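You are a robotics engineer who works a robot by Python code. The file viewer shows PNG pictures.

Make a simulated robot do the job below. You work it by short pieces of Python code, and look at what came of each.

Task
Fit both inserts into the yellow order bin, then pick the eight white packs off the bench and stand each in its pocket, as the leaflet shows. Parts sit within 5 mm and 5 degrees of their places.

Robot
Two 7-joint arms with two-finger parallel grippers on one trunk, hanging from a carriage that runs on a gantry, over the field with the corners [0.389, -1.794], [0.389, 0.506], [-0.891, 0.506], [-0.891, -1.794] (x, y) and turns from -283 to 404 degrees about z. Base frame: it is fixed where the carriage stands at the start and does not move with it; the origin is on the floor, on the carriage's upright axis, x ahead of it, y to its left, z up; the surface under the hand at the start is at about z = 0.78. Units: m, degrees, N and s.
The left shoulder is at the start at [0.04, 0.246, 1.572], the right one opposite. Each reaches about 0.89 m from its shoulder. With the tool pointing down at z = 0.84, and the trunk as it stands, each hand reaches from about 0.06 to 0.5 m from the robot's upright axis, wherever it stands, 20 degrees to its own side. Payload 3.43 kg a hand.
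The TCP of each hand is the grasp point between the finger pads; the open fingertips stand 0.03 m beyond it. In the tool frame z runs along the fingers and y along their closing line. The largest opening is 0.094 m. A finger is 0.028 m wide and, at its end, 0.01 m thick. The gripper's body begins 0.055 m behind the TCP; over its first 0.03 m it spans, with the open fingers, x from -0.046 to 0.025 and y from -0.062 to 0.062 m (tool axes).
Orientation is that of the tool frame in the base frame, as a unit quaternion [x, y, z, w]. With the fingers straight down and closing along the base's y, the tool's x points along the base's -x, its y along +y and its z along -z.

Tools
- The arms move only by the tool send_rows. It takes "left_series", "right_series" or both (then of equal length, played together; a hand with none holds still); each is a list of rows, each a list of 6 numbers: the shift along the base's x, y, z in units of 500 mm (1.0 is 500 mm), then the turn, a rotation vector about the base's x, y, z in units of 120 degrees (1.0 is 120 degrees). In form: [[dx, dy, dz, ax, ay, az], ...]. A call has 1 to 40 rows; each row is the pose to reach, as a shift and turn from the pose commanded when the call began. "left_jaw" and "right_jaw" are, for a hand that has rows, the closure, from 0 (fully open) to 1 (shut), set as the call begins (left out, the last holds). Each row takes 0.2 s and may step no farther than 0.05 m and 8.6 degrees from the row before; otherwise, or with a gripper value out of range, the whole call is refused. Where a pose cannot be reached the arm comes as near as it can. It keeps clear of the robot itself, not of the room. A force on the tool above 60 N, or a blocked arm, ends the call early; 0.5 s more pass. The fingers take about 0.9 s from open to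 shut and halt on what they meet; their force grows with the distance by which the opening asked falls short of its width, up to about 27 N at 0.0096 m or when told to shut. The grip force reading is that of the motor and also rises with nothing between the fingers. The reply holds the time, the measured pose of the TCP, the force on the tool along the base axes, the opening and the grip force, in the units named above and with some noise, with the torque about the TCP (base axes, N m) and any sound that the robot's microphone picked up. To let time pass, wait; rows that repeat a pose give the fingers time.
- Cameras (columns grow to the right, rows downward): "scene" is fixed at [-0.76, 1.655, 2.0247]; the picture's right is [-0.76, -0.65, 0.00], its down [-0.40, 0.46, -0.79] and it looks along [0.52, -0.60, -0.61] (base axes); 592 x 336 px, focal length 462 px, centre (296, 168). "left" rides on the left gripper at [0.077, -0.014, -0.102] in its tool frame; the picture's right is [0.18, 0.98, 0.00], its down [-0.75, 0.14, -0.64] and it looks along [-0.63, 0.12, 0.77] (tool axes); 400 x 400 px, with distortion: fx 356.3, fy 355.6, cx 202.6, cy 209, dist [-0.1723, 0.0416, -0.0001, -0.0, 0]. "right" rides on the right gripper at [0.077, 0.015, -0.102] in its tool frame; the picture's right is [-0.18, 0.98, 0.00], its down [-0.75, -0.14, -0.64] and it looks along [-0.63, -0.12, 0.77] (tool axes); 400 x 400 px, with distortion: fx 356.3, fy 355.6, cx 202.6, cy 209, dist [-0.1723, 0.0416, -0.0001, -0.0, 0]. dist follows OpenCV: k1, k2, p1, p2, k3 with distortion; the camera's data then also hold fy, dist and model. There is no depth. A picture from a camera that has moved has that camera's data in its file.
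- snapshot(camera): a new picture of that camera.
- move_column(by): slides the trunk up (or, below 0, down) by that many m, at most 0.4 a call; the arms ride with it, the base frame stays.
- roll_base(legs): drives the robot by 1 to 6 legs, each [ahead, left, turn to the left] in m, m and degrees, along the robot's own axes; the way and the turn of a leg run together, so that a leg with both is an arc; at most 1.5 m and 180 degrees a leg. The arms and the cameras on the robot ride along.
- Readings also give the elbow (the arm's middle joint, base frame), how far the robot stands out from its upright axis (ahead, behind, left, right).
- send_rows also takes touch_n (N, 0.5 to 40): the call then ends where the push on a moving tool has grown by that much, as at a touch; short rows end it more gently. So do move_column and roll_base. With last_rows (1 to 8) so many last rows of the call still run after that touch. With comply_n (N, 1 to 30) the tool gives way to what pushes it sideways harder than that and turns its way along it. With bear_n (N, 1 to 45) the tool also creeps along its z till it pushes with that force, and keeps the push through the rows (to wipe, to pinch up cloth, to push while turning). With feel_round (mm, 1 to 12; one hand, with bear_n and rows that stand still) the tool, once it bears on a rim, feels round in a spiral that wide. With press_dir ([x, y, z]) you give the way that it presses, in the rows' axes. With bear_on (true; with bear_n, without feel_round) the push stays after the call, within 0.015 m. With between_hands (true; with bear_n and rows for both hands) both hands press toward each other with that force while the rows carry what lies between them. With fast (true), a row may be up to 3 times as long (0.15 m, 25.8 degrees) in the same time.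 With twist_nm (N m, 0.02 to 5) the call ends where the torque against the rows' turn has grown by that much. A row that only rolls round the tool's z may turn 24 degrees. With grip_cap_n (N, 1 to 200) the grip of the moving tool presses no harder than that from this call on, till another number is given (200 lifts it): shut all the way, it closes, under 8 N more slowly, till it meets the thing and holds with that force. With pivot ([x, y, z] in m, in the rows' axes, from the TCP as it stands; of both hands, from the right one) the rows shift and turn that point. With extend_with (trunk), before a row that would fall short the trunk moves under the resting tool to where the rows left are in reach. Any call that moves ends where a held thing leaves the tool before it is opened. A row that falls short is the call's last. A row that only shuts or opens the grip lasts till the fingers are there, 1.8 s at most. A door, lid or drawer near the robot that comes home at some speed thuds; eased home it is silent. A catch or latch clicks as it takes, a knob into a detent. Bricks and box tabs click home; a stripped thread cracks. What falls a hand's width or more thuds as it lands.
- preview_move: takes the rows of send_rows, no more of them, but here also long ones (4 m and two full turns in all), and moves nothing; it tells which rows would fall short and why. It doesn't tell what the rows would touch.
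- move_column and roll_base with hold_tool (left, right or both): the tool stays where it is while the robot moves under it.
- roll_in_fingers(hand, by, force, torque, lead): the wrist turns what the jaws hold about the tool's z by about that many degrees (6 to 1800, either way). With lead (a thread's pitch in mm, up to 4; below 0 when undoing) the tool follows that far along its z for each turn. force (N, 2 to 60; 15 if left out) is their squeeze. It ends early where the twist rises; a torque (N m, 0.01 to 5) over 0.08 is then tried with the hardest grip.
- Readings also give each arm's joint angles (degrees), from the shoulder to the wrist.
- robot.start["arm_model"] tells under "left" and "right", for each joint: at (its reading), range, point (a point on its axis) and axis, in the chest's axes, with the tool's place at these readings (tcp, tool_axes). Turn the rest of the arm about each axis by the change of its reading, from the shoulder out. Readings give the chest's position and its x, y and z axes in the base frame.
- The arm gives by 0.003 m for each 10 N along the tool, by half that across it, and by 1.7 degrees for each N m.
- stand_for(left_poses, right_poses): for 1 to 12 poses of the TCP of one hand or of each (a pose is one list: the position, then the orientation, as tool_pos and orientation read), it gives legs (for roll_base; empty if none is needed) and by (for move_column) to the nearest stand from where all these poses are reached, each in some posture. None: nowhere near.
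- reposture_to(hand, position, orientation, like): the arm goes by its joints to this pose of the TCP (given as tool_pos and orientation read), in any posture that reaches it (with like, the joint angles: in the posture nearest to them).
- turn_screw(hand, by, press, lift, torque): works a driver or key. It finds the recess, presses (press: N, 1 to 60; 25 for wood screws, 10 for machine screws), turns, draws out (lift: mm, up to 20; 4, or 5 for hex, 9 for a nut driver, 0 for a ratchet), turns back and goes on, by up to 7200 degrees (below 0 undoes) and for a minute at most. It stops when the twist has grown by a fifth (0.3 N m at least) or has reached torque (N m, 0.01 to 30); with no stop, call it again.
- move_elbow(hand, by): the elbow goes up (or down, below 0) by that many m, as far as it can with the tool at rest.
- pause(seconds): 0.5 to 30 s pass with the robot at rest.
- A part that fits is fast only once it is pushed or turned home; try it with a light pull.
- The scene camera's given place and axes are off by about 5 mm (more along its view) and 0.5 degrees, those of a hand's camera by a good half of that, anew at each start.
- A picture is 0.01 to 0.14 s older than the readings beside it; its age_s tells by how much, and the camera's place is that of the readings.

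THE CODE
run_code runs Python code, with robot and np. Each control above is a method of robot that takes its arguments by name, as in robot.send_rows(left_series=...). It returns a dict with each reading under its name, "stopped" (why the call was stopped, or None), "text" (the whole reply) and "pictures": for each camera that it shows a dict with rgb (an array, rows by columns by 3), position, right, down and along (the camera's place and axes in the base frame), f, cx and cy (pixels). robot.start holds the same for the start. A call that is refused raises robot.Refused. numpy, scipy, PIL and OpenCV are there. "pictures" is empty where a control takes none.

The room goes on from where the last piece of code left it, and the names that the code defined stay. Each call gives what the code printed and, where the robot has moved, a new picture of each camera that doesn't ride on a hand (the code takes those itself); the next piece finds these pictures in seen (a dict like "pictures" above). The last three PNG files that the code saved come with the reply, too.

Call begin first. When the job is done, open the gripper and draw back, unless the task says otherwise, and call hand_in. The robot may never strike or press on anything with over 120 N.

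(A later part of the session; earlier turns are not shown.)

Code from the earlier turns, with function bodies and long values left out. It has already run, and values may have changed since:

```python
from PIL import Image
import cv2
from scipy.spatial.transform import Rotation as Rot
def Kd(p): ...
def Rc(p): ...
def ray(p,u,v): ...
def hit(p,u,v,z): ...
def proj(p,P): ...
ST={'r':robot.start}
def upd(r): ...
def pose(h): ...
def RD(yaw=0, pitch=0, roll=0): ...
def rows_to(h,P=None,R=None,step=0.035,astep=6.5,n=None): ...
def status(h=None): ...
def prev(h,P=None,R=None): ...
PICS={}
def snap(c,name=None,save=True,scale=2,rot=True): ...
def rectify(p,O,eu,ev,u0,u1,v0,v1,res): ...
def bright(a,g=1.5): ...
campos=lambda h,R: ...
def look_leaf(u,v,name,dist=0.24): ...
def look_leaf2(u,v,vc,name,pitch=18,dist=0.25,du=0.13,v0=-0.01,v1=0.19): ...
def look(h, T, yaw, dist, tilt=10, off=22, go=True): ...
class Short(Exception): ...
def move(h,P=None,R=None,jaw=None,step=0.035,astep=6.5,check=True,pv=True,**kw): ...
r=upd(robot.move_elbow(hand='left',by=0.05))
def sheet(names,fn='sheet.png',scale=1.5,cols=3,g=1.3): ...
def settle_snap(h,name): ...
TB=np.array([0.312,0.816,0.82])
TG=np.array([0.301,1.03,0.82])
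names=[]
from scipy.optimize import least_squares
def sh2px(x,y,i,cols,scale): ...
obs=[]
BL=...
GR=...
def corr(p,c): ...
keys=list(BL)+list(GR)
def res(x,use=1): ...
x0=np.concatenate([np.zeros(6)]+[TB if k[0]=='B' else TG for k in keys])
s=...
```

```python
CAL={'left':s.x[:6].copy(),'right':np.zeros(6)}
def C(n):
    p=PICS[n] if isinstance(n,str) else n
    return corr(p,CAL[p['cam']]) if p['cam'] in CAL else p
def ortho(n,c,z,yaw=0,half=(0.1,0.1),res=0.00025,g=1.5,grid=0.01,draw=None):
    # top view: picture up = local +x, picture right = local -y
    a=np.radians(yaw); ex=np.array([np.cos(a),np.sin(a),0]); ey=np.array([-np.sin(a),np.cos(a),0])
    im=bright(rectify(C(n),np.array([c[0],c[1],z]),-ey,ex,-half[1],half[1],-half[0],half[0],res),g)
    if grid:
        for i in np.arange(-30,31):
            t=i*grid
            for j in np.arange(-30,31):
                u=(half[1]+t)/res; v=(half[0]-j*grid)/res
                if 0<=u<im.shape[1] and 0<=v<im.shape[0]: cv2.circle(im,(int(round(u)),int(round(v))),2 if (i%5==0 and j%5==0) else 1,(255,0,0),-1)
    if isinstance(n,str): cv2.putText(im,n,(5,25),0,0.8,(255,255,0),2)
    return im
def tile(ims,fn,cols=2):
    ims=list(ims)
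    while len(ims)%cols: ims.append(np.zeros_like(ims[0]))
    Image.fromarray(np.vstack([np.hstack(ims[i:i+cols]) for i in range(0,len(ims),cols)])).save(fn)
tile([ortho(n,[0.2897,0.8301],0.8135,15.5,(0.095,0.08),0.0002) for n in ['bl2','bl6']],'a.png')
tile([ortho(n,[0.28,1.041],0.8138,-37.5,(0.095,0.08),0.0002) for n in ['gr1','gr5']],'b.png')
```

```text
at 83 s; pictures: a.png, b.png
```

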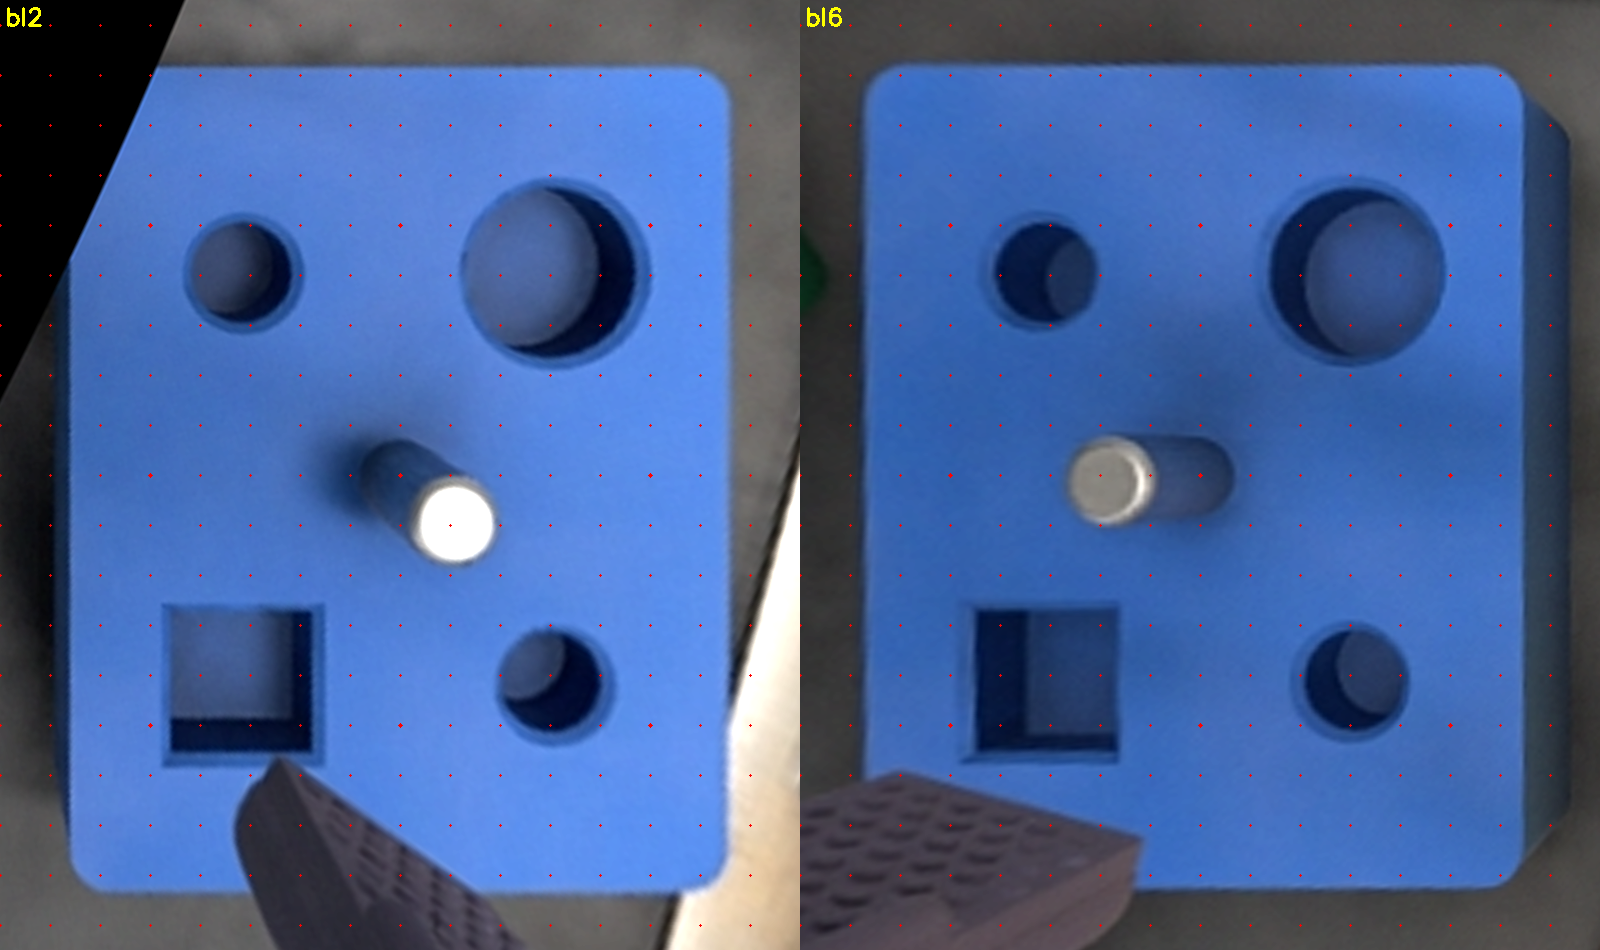

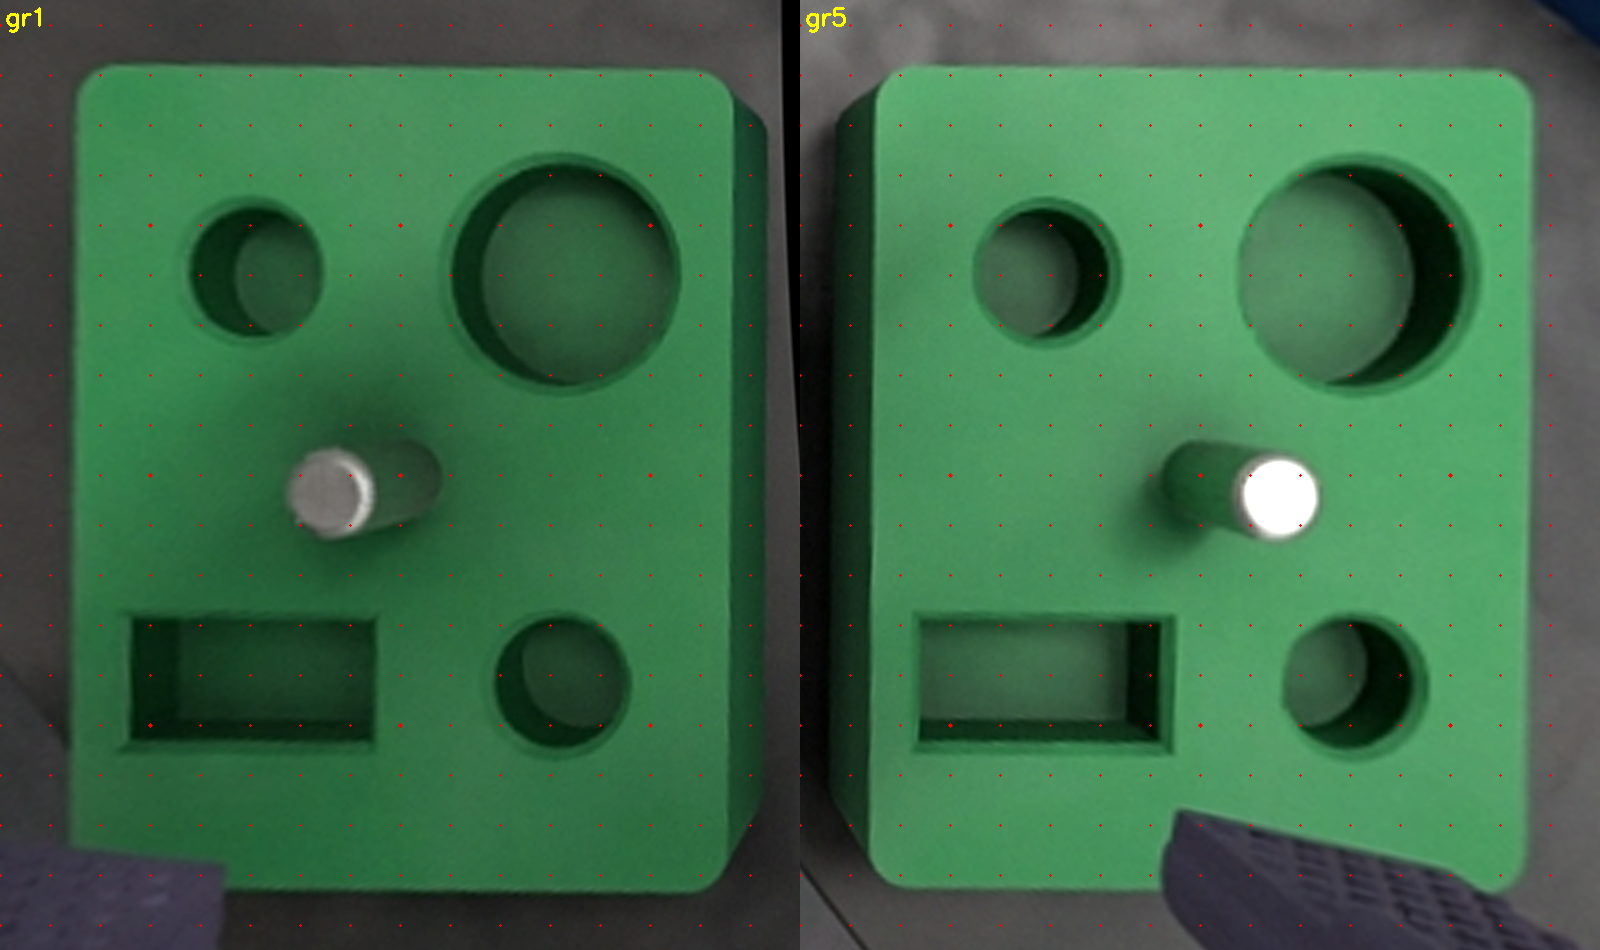

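```python
from scipy.ndimage import map_coordinates, gaussian_filter
def fproj(p,P):
    c=(P-np.array(p['position']))@Rc(p); K,d=Kd(p)
    x=c[:,0]/c[:,2]; y=c[:,1]/c[:,2]; r2=x*x+y*y; s=1+d[0]*r2+d[1]*r2*r2
    o=np.stack([x*s*K[0,0]+K[0,2],y*s*K[1,1]+K[1,2]],1); o[(c[:,2]<=0.01)|(r2>1.2)]=-100
    return o
# gripper mask (left, open), drawn in the 3x rotated picture
def mk_mask(polys):
    m=np.zeros((1200,1200),'u1')
    for P in polys: cv2.fillPoly(m,[np.array(P,'i4')],1)
    m=cv2.dilate(m,np.ones((19,19),'u1')); return m[1::3,1::3][::-1,::-1].astype(bool)
MASK={'left':mk_mask([[(0,0),(1200,0),(1200,445),(1020,420),(620,355),(250,325),(0,305)],[(0,300),(250,320),(292,495),(316,600),(255,745),(200,738),(140,625),(90,600),(0,440)],[(1020,410),(1200,440),(1200,630),(1120,765),(1060,775),(995,865),(925,860),(925,690),(955,590)]])}
def rect_pts(L,W,r=0.012,n=22):
    P=[];N=[]
    for t in np.linspace(-1,1,n):
        for s_ in (1,-1):
            P+=[[s_*L/2,t*(W/2-r)],[t*(L/2-r),s_*W/2]]; N+=[[s_,0],[0,s_]]
    return np.array(P,float),np.array(N,float)
def circ_pts(cx,cy,r,n=24):
    a=np.arange(n)*2*np.pi/n; N=np.stack([np.cos(a),np.sin(a)],1); return N*r+[cx,cy],N
def place(PN,x,y,z,yaw,rx=0,ry=0):
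    R=Rot.from_rotvec([rx,ry,0])*Rot.from_euler('z',yaw,degrees=True); P,N=PN
    z0=np.zeros((len(P),1)); return R.apply(np.hstack([P,z0]))+[x,y,z], R.apply(np.hstack([N,z0]))
def iscol(c,kind):
    r,g,b=c[...,0],c[...,1],c[...,2]
    if kind=='blue': return (b>1.5*r)&(b>1.25*g)&(b>35)
    if kind=='green': return (g>1.3*r)&(g>1.25*b)&(g>25)
    if kind=='yellow': return (r>1.8*b)&(g>1.5*b)&(r>80)
    if kind=='bright': return (r>90)&(b>0.7*r)
    return np.ones(r.shape,bool)
def find_edges(p,P,N,w,kind,thr=4,mask=True,sign=0):
    # N points away from the face whose colour is 'kind'
    T=np.cross([0,0,1.],N) if np.ndim(N)==2 else None
    a=fproj(p,P); t=fproj(p,P+1e-4*T)-a; nn=fproj(p,P+1e-4*N)-a
    n=np.stack([-t[:,1],t[:,0]],1); n/=np.linalg.norm(n,axis=1,keepdims=True)+1e-12; n*=np.sign((n*nn).sum(1,keepdims=True)+1e-15)
    s=np.arange(-w-2,w+2.01,0.25); tt=np.stack([-n[:,1],n[:,0]],1)
    im=p['rgb'].astype(float); H,Wd=im.shape[:2]
    prof=0
    for o in (-1.5,-0.5,0.5,1.5):
        Q=a[:,None]+n[:,None]*s[None,:,None]+o*tt[:,None]
        prof=prof+np.stack([map_coordinates(im[...,k],[Q[...,1],Q[...,0]],order=1,mode='nearest') for k in range(3)],-1)/4
    Q=a[:,None]+n[:,None]*s[None,:,None]
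    ok=(Q[...,0].min(1)>1)&(Q[...,0].max(1)<Wd-2)&(Q[...,1].min(1)>1)&(Q[...,1].max(1)<H-2)
    M=p.get('mask',MASK.get(p['cam'])) if mask else None
    if M is not None: ok&=~M[np.clip(Q[...,1],0,H-1).astype(int),np.clip(Q[...,0],0,Wd-1).astype(int)].any(1)
    pr=gaussian_filter(prof,(0,2,0)); gd=np.gradient(pr,axis=1)*4; g=np.linalg.norm(gd,axis=2)
    if sign: g=g*(np.sign(gd.sum(2))==sign)
    g2=g*np.exp(-0.5*(s/w)**2); g2[:,np.abs(s)>w]=0
    j=g2.argmax(1); i=np.arange(len(P))
    for _ in range(4):
        j=np.clip(j,1,len(s)-2); j=j+(g[i,j+1]>g[i,j]).astype(int)-(g[i,j-1]>g[i,j]).astype(int)
    j=np.clip(j,1,len(s)-2)
    den=g[i,j-1]-2*g[i,j]+g[i,j+1]; off=np.where(den<-1e-9,0.5*(g[i,j-1]-g[i,j+1])/np.minimum(den,-1e-9),0)
    ss=s[j]+0.25*np.clip(off,-1,1)
    ok&=(g[i,j]>thr)&(np.abs(ss)<w)&iscol(prof[i,np.clip(j-8,0,None)],kind)
    return np.nonzero(ok)[0],(a+n*ss[:,None])[ok],n[ok]
def fit(model,par,free,views,ws=(6,3,2),cal=None,pervw=None,verbose=True,prior=None):
    # model(par)-> list of (P,N,kind,weight); cal: hand whose mount is fitted too; pervw: (sig_pos,sig_rad)
    par=dict(par); c0=CAL[cal].copy() if cal else None; dv=np.zeros((len(views),6))
    def cam(i,c,dv):
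        p=PICS[views[i]]; q=corr(p,c) if (cal and p['cam']==cal) else C(p)
        return corr(q,dv[i]) if pervw else q
    for w in ws:
        M=model(par); O=[]
        for i in range(len(views)):
            q=cam(i,c0,dv)
            for k,m in enumerate(M):
                idx,uv,n=find_edges(q,m[0],m[1],w,m[2],sign=m[4] if len(m)>4 else 0)
                if len(idx): O.append((i,k,idx,uv,n,m[3]))
        def unpack(x):
            pp=dict(par); pp.update(zip(free,x[:len(free)])); o=len(free); c=c0; d=dv
            if cal: c=x[o:o+6]; o+=6
            if pervw: d=x[o:].reshape(-1,6)
            return pp,c,d
        def f(x,split=False):
            pp,c,d=unpack(x); M=model(pp); Q=[cam(i,c,d) for i in range(len(views))]
            r=np.concatenate([((fproj(Q[i],M[k][0][idx])-uv)*n).sum(1)*wt for i,k,idx,uv,n,wt in O])
            if split: return r
            r=np.sign(r)*np.sqrt(0.25*np.log1p(r*r/0.25))/0.5
            ex=[]
            if cal: ex+=[c[:3]/0.002,c[3:]/0.005]
            if pervw: ex+=[(d[:,:3]/pervw[0]).ravel(),(d[:,3:]/pervw[1]).ravel()]
            if prior: ex+=[np.array([(pp[k]-m_)/s_ for k,(m_,s_) in prior.items()])]
            return np.concatenate([r]+ex)
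        x0=np.concatenate([[par[k] for k in free]]+([c0] if cal else [])+([dv.ravel()] if pervw else []))
        sc=np.array([0.2 if 'yaw' in k else 0.001 for k in free]+[0.001]*(len(x0)-len(free)))
        s=least_squares(f,x0,x_scale=sc,max_nfev=15); par,c0,dv=unpack(s.x)
        r=f(s.x,True)
    if verbose: print('n',len(r),'med|r| %.2f'%np.median(np.abs(r)),{k:round(float(par[k]),4) for k in free},'' if not cal else (c0[:3],np.degrees(c0[3:])))
    return par,c0,dv
def overlay(n,M,scale=3,g=1.4):
    p=C(n); im=cv2.resize(bright(p['rgb'],g),None,fx=scale,fy=scale,interpolation=cv2.INTER_CUBIC)
    for m in M:
        for u,v in fproj(p,m[0]):
            if u>0 and u<700 and 0<v<700: cv2.circle(im,(int(round((u+.5)*scale-.5)),int(round((v+.5)*scale-.5))),1,(255,0,0),-1)
    return np.ascontiguousarray(im[::-1,::-1]) if p['cam']!='scene' else im
def m_ins(q):
    return [place(rect_pts(q['L'],q['W']),q['bx'],q['by'],q['z'],q['byaw'])+('blue',1),place(rect_pts(q['L'],q['W']),q['gx'],q['gy'],q['z'],q['gyaw'])+('green',1)]
Q=dict(L=0.165,W=0.1315,z=0.8135,bx=0.2897,by=0.8301,byaw=15.5,gx=0.28,gy=1.041,gyaw=-37.8)
V=['bl%d'%i for i in range(8)]+['gr%d'%i for i in range(6)]
Q,c,dv=fit(m_ins,Q,list(Q),V,cal='left'); CAL['left']=c
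tile([ortho(n,[0.30,0.528],0.85,0,(0.135,0.19),0.0004,g=1.1) for n in ['b1','b3','b6','b2']],'a.png')
```

```text
n 1131 med|r| 0.37 {'L': 0.1646, 'W': 0.1317, 'z': 0.8152, 'bx': 0.2895, 'by': 0.8304, 'byaw': 15.3484, 'gx': 0.28, 'gy': 1.0418, 'gyaw': -38.062} (array([ 0.0016, -0.0021, -0.0044]), array([-0.0755, -0.1165, -0.2347]))
at 83 s; pictures: a.png
```

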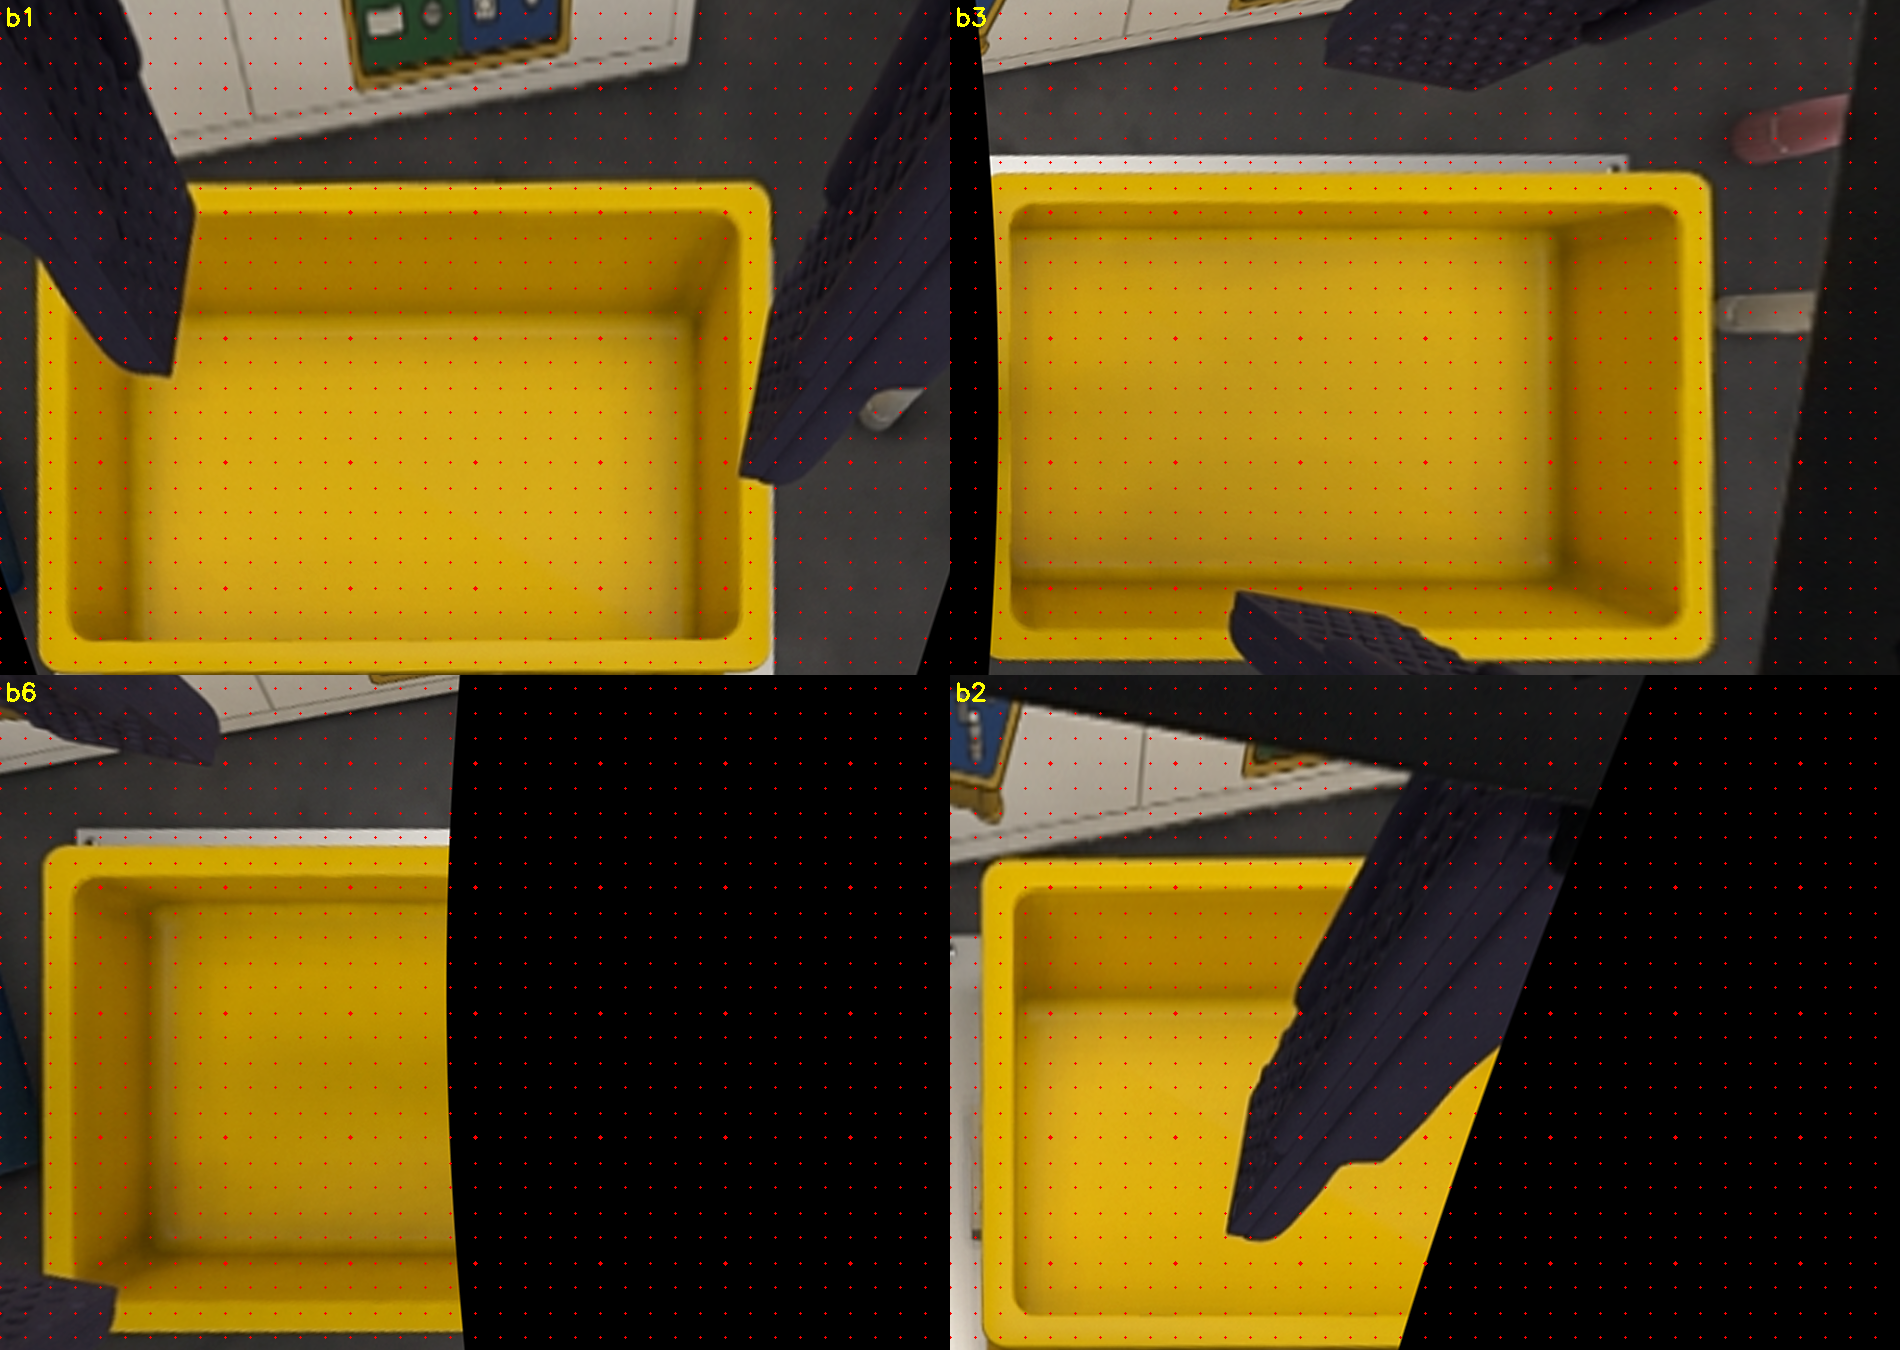

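```python
def flip(PN): return PN[0],-PN[1]
def m_bin(q):
    return [place(rect_pts(q['oL'],q['oW'],0.02),q['cx'],q['cy'],q['rz'],q['cyaw'])+('yellow',1),
            place(flip(rect_pts(q['iL'],q['iW'],0.02)),q['cx'],q['cy'],q['rz'],q['cyaw'])+('yellow',1,-1)]
B=dict(cx=0.270,cy=0.557,rz=0.843,cyaw=0,oL=0.199,oW=0.299,iL=0.175,iW=0.275)
VB=['b1','b2','b3','b4','b5','b6','bin0']
B,_,_=fit(m_bin,B,list(B),VB,ws=(5,3,2))
tile([overlay(n,m_bin(B),2,1.0) for n in ['b1','b3','b4','b2']],'a.png')
A=dict(Q,**B)
m_all=lambda q:m_ins(q)+m_bin(q)
A,c,dv=fit(m_all,A,list(A),V+VB,ws=(3,2),cal='left')
CAL['left']=c
A2,c2,dv=fit(m_all,A,list(A),V+VB,ws=(3,2),cal='left',pervw=(0.0005,0.002))
print(np.round(dv[:,:3]*1000,2).std(0),np.degrees(dv[:,3:]).std(0))
```

```text
n 724 med|r| 0.43 {'cx': 0.2683, 'cy': 0.5567, 'rz': 0.8442, 'cyaw': 0.084, 'oL': 0.1995, 'oW': 0.2987, 'iL': 0.1753, 'iW': 0.274} 
n 2256 med|r| 0.36 {'L': 0.1647, 'W': 0.1316, 'z': 0.8123, 'bx': 0.2895, 'by': 0.8305, 'byaw': 15.3091, 'gx': 0.2799, 'gy': 1.0418, 'gyaw': -38.0684, 'cx': 0.2684, 'cy': 0.5566, 'rz': 0.841, 'cyaw': 0.0347, 'oL': 0.1996, 'oW': 0.2986, 'iL': 0.1752, 'iW': 0.2743} (array([ 0.0024, -0.0035, -0.0021]), array([ 0.0038, -0.2586, -0.2746]))
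n 2305 med|r| 0.08 {'L': 0.1641, 'W': 0.1311, 'z': 0.814, 'bx': 0.2894, 'by': 0.8305, 'byaw': 15.2803, 'gx': 0.28, 'gy': 1.0411, 'gyaw': -38.178, 'cx': 0.2689, 'cy': 0.5563, 'rz': 0.8413, 'cyaw': -0.0382, 'oL': 0.1988, 'oW': 0.2988, 'iL': 0.1746, 'iW': 0.2746} (array([ 0.0012, -0.0034, -0.0022]), array([-0.0682, -0.1006, -0.0825]))
[0.2501 0.3897 0.5669] [0.07   0.0574 0.0554]
at 83 s; pictures: a.png
```

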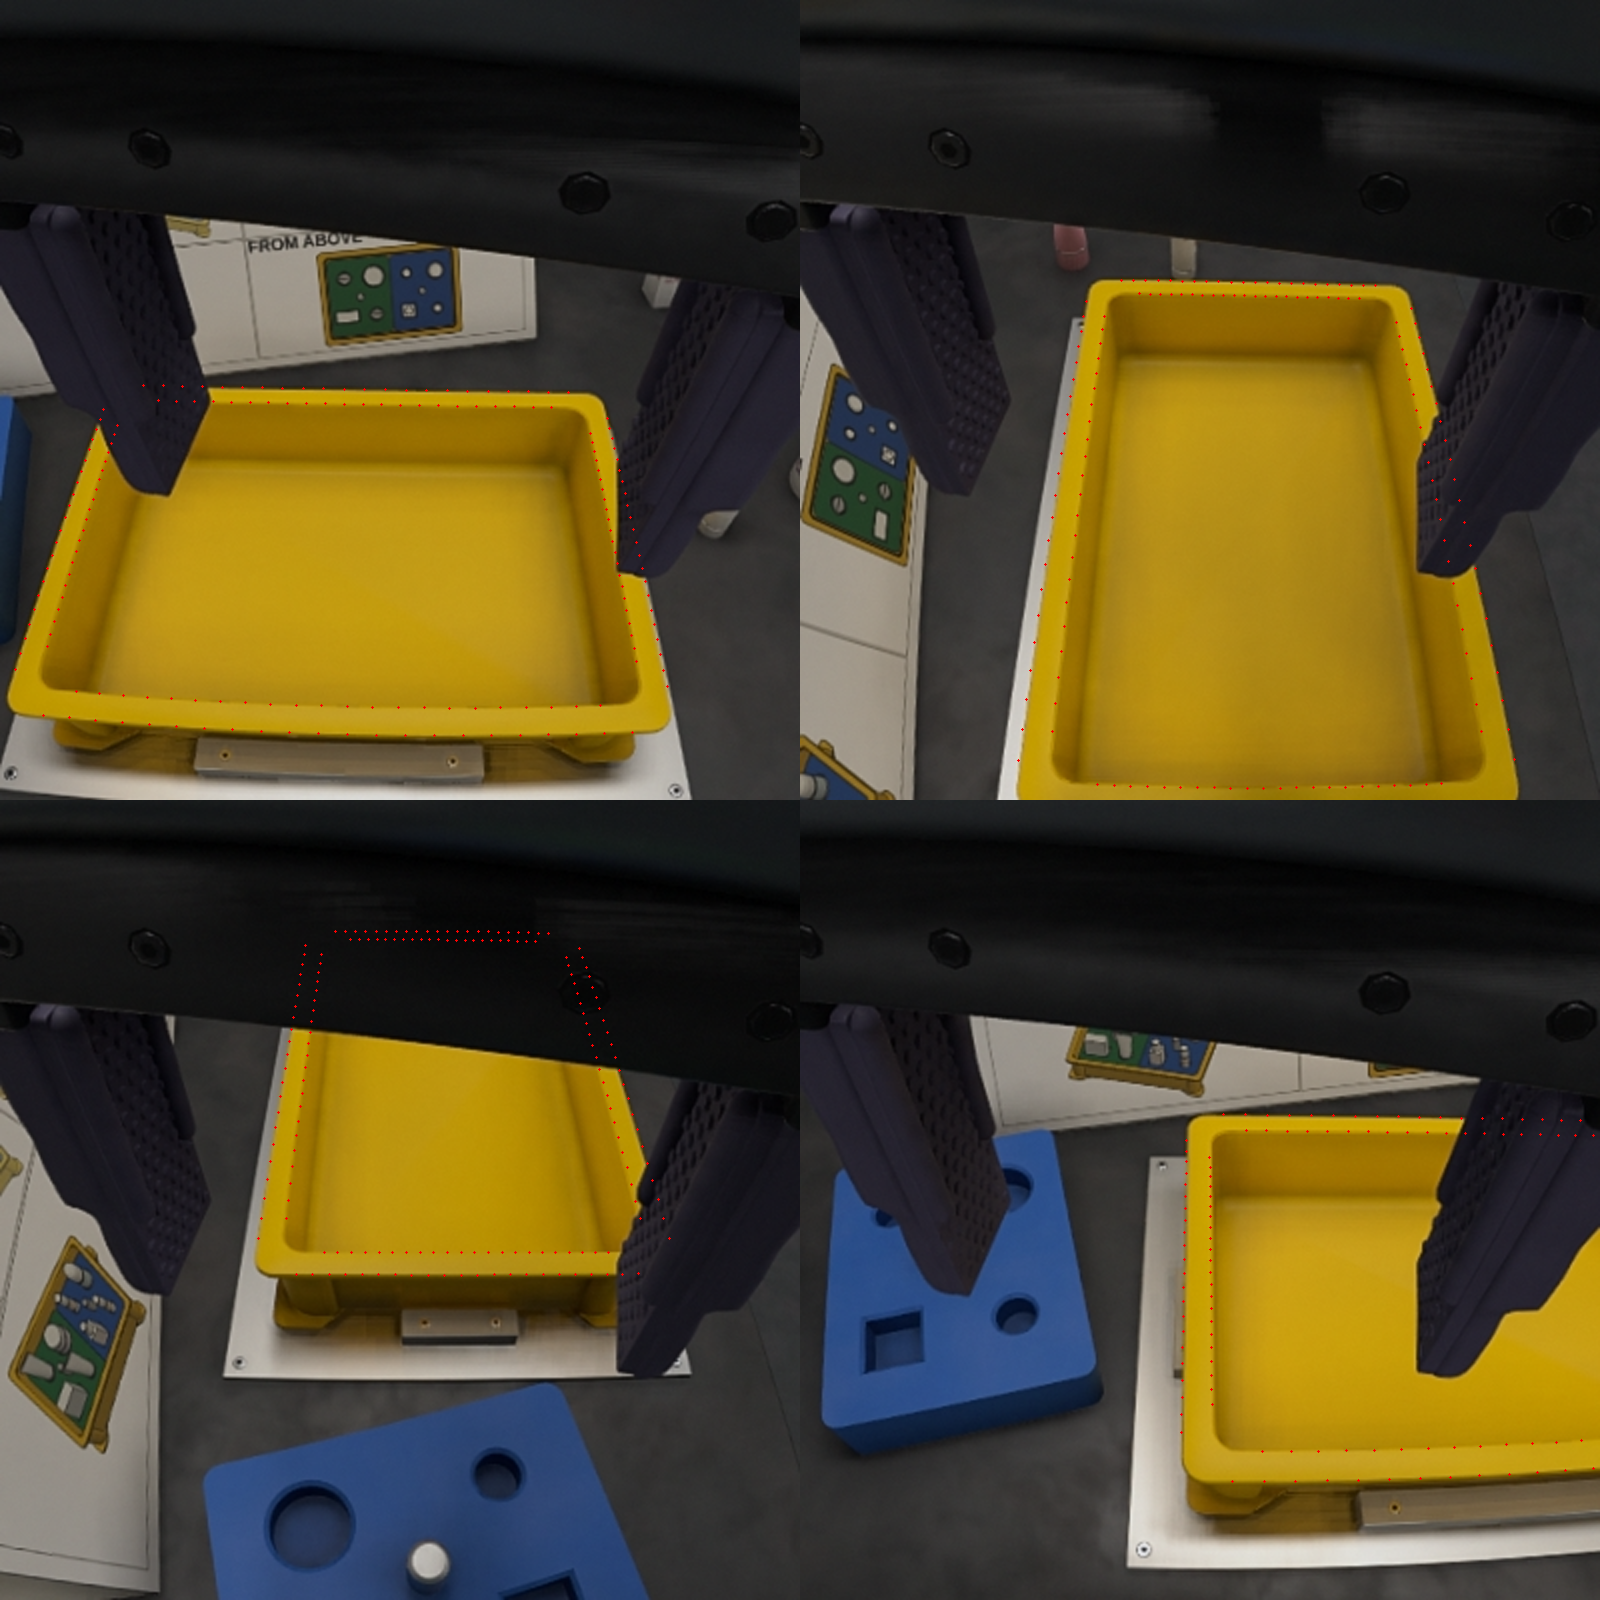

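```python
CAL['left']=c2.copy(); A=A2
for i in range(3):
    upd(robot.pause(seconds=0.5)); p=snap('left',save=False); print(p['position'],p['along'],p['tool_pos'])
def jaw_for(w): return float(np.clip(1-w/0.094,0,1))
def grip(h,w=None,jaw=None,cap=None,n=1):
    a={h+'_series':[[0]*6]*n,h+'_jaw':jaw_for(w) if jaw is None else jaw}
    if cap: a['grip_cap_n']=cap
    return upd(robot.send_rows(**a))
move('left',[A['gx'],A['gy'],0.90],RD(A['gyaw']))
grip('left',0.035)
p=settle_snap('left','g_h'); status('left')
def tool_pts(n,pts):
    # nominal tool-frame points -> base, through the picture's own (uncorrected) camera pose
    p=PICS[n] if isinstance(n,str) else n; Rt,pt=tool_of(p); return Rt.apply(pts)+pt
TC={}
def mount(h):
    L=[p for p in PICS.values() if p['cam']==h and 'tool_R' in p]
    t=np.mean([p['tool_R'].inv().apply(p['position']-p['tool_pos']) for p in L],0)
    Rr=Rot.concatenate([p['tool_R'].inv()*Rot.from_matrix(Rc(p)) for p in L]).mean(); TC[h]=(t,Rr); print(h,len(L),t,Rr.as_matrix().T)
def tool_of(p):
    t,Rr=TC[p['cam']]; Rt=Rot.from_matrix(Rc(p))*Rr.inv(); return Rt,np.array(p['position'])-Rt.apply(t)
mount('left')
w=ST['r']['left_grip_width']
F=np.array([[x,s_*w/2,z] for s_ in (1,-1) for x in (-0.014,0,0.014) for z in (0.03,0.02,0.01,0)])
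Image.fromarray(overlay('g_h',m_ins(A)+[(tool_pts('g_h',F),),place(circ_pts(0,0,0.0075),A['gx'],A['gy'],0.844,0)],3,1.8)).save('a.png')
```

```text
[0.2149 1.0748 1.0818] [ 0.5343 -0.3606 -0.7645] [0.2799 1.0299 0.9796]
[0.215  1.0749 1.0819] [ 0.5342 -0.3607 -0.7645] [0.28   1.03   0.9797]
[0.215  1.075  1.0819] [ 0.5342 -0.3607 -0.7646] [0.28   1.03   0.9797]
left pos [0.2819 1.0422 0.8973] yaw -38.3 z [ 0.0013  0.0038 -1.    ] F [-0.1, -0.5, -0.2] M [0.0, 0.01, 0.0] w 0.0351 gf 0.0 q [16.5, 27.2, 12.8, 24.9, -30.3, -44.2, -37.3]
base [-0.081, 0.4945, -0.2] chest [-0.0792, 0.4941, 1.6158] t 87.7
left 29 [ 0.0771 -0.0146 -0.1011] [[ 0.1844  0.9828  0.    ]
 [-0.7536  0.1414 -0.6419]
 [-0.6309  0.1184  0.7668]]
at 88 s; pictures: scene, a.png
```

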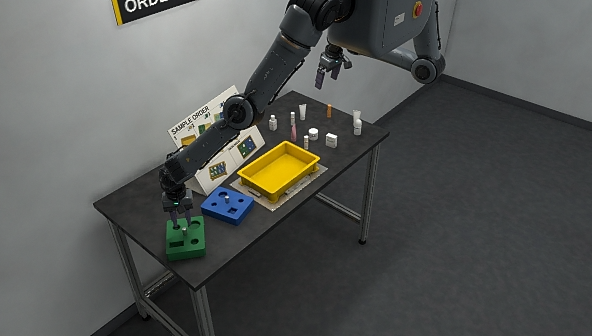

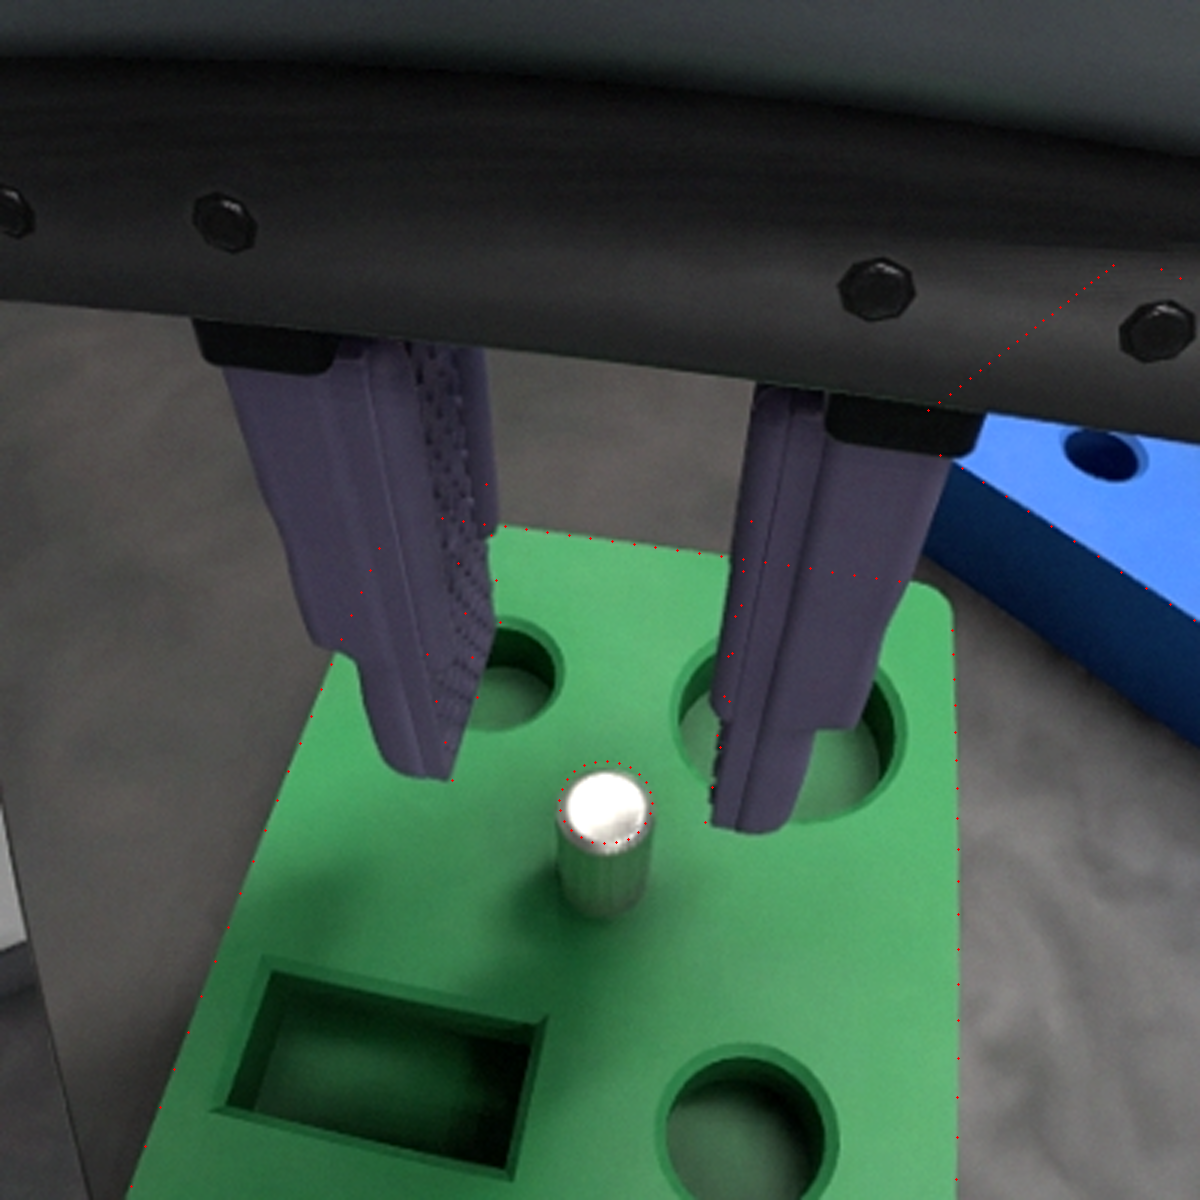

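```python
BODY={'left':mk_mask([[(0,0),(1200,0),(1200,445),(1020,420),(620,355),(250,325),(0,305)]])}
def automask(p):
    im=gaussian_filter(p['rgb'].astype(float),(1,1,0)); r,g,b=im[...,0],im[...,1],im[...,2]
    m=((b>1.12*g+1)&(r>1.0*g)&(b<150))
    m=cv2.morphologyEx(m.astype('u1'),cv2.MORPH_OPEN,np.ones((5,5),'u1'))
    p['mask']=cv2.dilate(m,np.ones((9,9),'u1')).astype(bool)|BODY[p['cam']]
def true_tool(q):
    # q: camera with its true pose
    h=q['cam']; t,Rr=TC[h]; c=CAL[h]; t2=t+Rr.apply(c[:3]); R2=Rr*Rot.from_rotvec(c[3:])
    Rt=Rot.from_matrix(Rc(q))*R2.inv(); return Rt,np.array(q['position'])-Rt.apply(t2)
def yaw_of(R): m=R.as_matrix(); return np.degrees(np.arctan2(-m[0,1],m[1,1]))
def localize(n,model,par,ws=(5,3,2),sig=(0.001,0.002),verbose=True):
    automask(PICS[n])
    _,_,dv=fit(model,par,[],[n],ws=ws,pervw=sig,verbose=verbose)
    q=corr(C(n),dv[0]); Rt,pt=true_tool(q); PICS[n]['loc']=q
    if verbose: print('tool',pt,'yaw %.2f'%yaw_of(Rt),'z',Rt.as_matrix()[:,2],'dv mm',dv[0,:3]*1000)
    return Rt,pt,q
def rel(h,d=(0,0,0),rv=(0,0,0),step=0.03,astep=6.5,jaw=None,pv=True,n=None,**kw):
    d=np.array(d,float); rv=np.array(rv,float)
    if n is None: n=int(max(1,np.ceil(np.linalg.norm(d)/step),np.ceil(np.linalg.norm(rv)/astep)))
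    a={h+'_series':[list(d*(i/n)/0.5)+list(rv*(i/n)/120) for i in range(1,n+1)]}
    if pv:
        t=robot.preview_move(**a)['text']
        if 'every row is in reach' not in t: raise Short(t)
    if jaw is not None: a[h+'_jaw']=jaw
    return upd(robot.send_rows(**a,**kw))
Rt,pt,q=localize('g_h',m_ins,A)
d=np.array([A['gx'],A['gy'],0.862])-pt; rv=(RD(A['gyaw'])*Rt.inv()).as_rotvec(degrees=True); print(d,rv)
rel('left',d,rv)
settle_snap('left','g_h2'); Rt,pt,q=localize('g_h2',m_ins,A)
r=rel('left',[A['gx']-pt[0],A['gy']-pt[1],-0.024],step=0.002,touch_n=3)
print(r['text'])
settle_snap('left','g_h3'); Rt,pt,q=localize('g_h3',m_ins,A)
Image.fromarray(overlay('g_h3',m_ins(A),2,1.8)).save('a.png')
```

```text
n 55 med|r| 0.05 {} 
tool [0.2812 1.0421 0.8983] yaw -38.25 z [ 0.0023  0.0039 -1.    ] dv mm [-0.1708 -0.249   0.186 ]
[-0.0012 -0.001  -0.0363] [-0.2227  0.1344  0.0751]
Traceback (most recent call last):
  File "code20", line 30, in <module>
    rel('left',d,rv)
    ~~~^^^^^^^^^^^^^
  File "code20", line 25, in rel
    if 'every row is in reach' not in t: raise Short(t)
                                         ^^^^^^^^^^^^^^
Short: left hand would fall short: row 2 (row 2: the arm is stretched; short by 0.016 m and 0.0 degrees; the last pose is in reach with the trunk moved by -0.1 m; with extend_with the robot looks for a place from which the rows are in reach)
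at 88 s; pictures: scene
```

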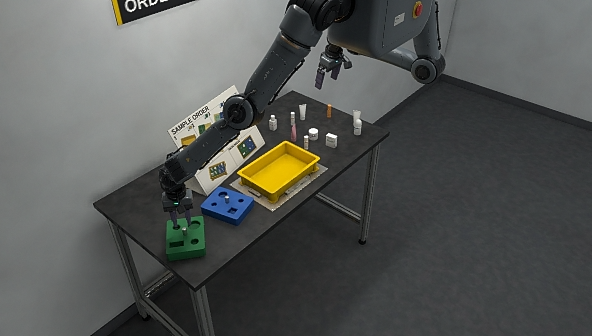

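```python
rel('left',[0,0,0.11])
upd(robot.move_column(by=-0.10)); status()
settle_snap('left','g_h'); Rt,pt,q=localize('g_h',m_ins,A)
d=np.array([A['gx'],A['gy'],0.862])-pt; rv=(RD(A['gyaw'])*Rt.inv()).as_rotvec(degrees=True); print(d,rv)
rel('left',d,rv)
settle_snap('left','g_h2'); Rt,pt,q=localize('g_h2',m_ins,A)
r=rel('left',[A['gx']-pt[0],A['gy']-pt[1],-0.024],step=0.002,touch_n=3)
print(r['text'])
settle_snap('left','g_h3'); Rt,pt,q=localize('g_h3',m_ins,A)
Image.fromarray(overlay('g_h3',m_ins(A),2,1.8)).save('a.png')
```

```text
left pos [0.2799 1.041  0.9073] yaw -38.3 z [ 0.0013  0.0038 -1.    ] F [-0.2, 0.5, -0.3] M [-0.01, 0.03, 0.04] w 0.0351 gf 0.1 q [3.1, 24.3, 29.8, 61.6, -56.6, -66.9, -16.8]
right pos [0.2503 0.2812 1.0428] yaw -0.0 z [ 0.2109 -0.008  -0.9775] F [0.3, -0.3, 0.6] M [-0.02, 0.0, -0.02] w 0.094 gf 0.1 q [-23.4, 3.6, -3.6, 124.1, -16.8, -88.5, 21.8]
base [-0.081, 0.4945, -0.2] chest [-0.0786, 0.4936, 1.5177] t 90.7
n 54 med|r| 0.04 {} 
tool [0.2807 1.0406 0.9082] yaw -38.21 z [ 0.0011  0.0051 -1.    ] dv mm [-0.6772  0.0086 -0.6582]
[-0.0007  0.0006 -0.0462] [-0.2924  0.0657  0.0361]
n 46 med|r| 0.04 {} 
tool [0.2813 1.0406 0.862 ] yaw -38.25 z [-0.0045 -0.0027 -1.    ] dv mm [-0.576  -0.4913 -0.6138]
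STOPPED: stopped in row 11 (left hand): the force on the tool changed by as much as was asked; the commanded pose now lies on the row's line, as far along as the tool got
time: 95.3
left_tool_pos: [0.2796, 1.0418, 0.8457]
left_orientation: [0.327, 0.945, -0.001, -0.002]
left_wrist_force: [-0.2, 0.2, 1.1]
left_moment: [0.01, 0.03, 0.02]
left_grip_width: 0.0352
left_grip_force: 0.2
left_joint angles: [6.9, 26.9, 19.5, 46.2, -42.3, -55.4, -25.9]
left_elbow: [0.0259, 0.9031, 1.2271]
right_tool_pos: [0.2503, 0.2813, 1.0424]
right_orientation: [0.0, 0.994, -0.004, 0.106]
right_wrist_force: [-0.9, -0.1, 0.1]
right_moment: [0.04, -0.01, -0.03]
right_grip_width: 0.094
right_grip_force: 0.0
right_joint angles: [-23.4, 3.7, -3.7, 124.1, -16.8, -88.4, 21.8]
right_elbow: [-0.144, 0.2275, 1.1975]
left joints allow a turn about the tool's z of: [250.0, -360.0]
trunk travel left (down, up): [-0.671, 0.11]
robot x, y, heading: [-0.081, 0.4945, -0.2]
stands out: [0.408, 0.128, 0.61, 0.318]
chest position: [-0.0787, 0.4937, 1.5176]
chest axes: [[1.0, -0.0014, 0.0], [0.0014, 1.0, 0.0001], [0.0, -0.0001, 1.0]]
stops so far: 1
stopped in row 11 (left hand): the force on the tool changed by as much as was asked; the commanded pose now lies on the row's line, as far along as the tool got
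n 32 med|r| 0.03 {} 
tool [0.2797 1.0403 0.8463] yaw -38.26 z [-0.0038  0.0001 -1.    ] dv mm [-0.0705 -0.3681  0.4205]
at 96 s; pictures: scene, a.png
```

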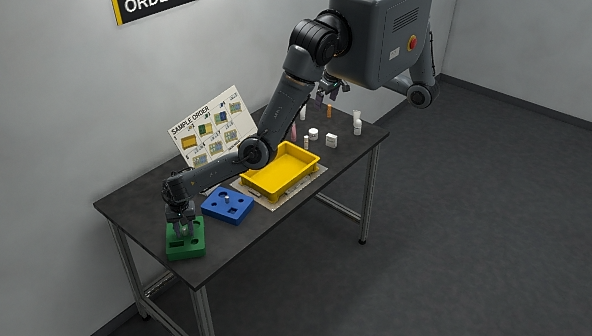

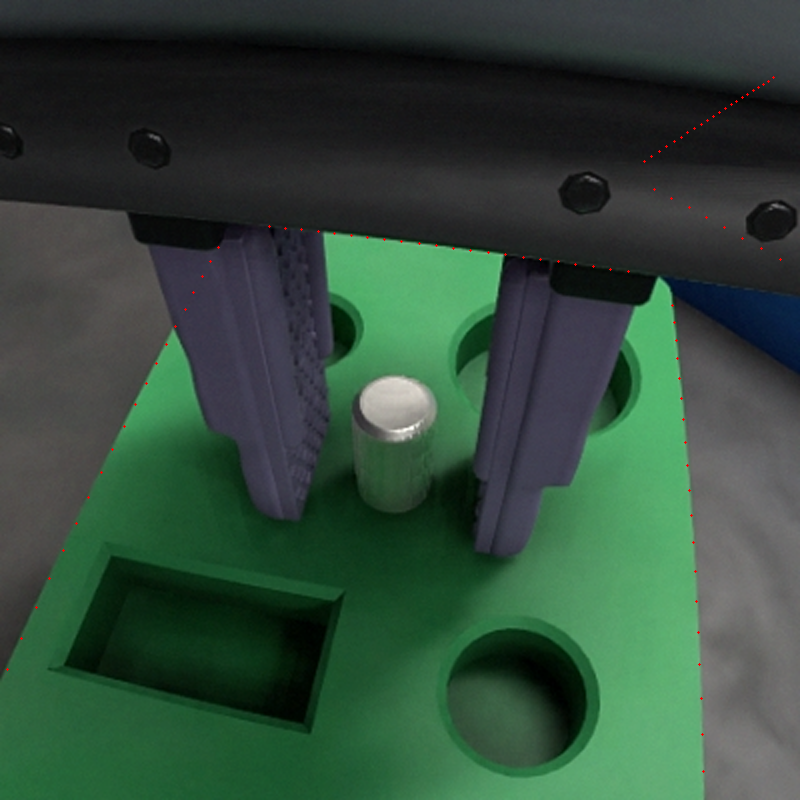

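```python
rel('left',[0,0,0.002])
grip('left',jaw=1,cap=200); status('left')
settle_snap('left','g_g0')
rel('left',[0,0,0.02],step=0.007)
settle_snap('left','g_g1'); status('left')
sheet(['g_g0','g_g1'],cols=2,scale=2,g=1.6)
```

```text
left pos [0.2788 1.0403 0.8477] yaw -38.2 z [-0.0044 -0.0006 -1.    ] F [0.9, 0.5, 0.7] M [0.19, -0.11, 0.03] w 0.0154 gf 26.7 q [6.5, 26.8, 19.9, 47.1, -43.0, -55.9, -25.3]
base [-0.081, 0.4945, -0.2] chest [-0.0787, 0.4936, 1.5176] t 97.8
left pos [0.2778 1.0422 0.8671] yaw -38.3 z [-0.0044 -0.0006 -1.    ] F [-0.1, -0.7, -2.5] M [0.0, 0.0, 0.02] w 0.0154 gf 27.3 q [4.8, 26.6, 22.8, 52.3, -47.7, -59.4, -21.9]
base [-0.081, 0.4945, -0.2] chest [-0.0788, 0.4935, 1.5176] t 99.8
at 100 s; pictures: scene, sheet.png
```

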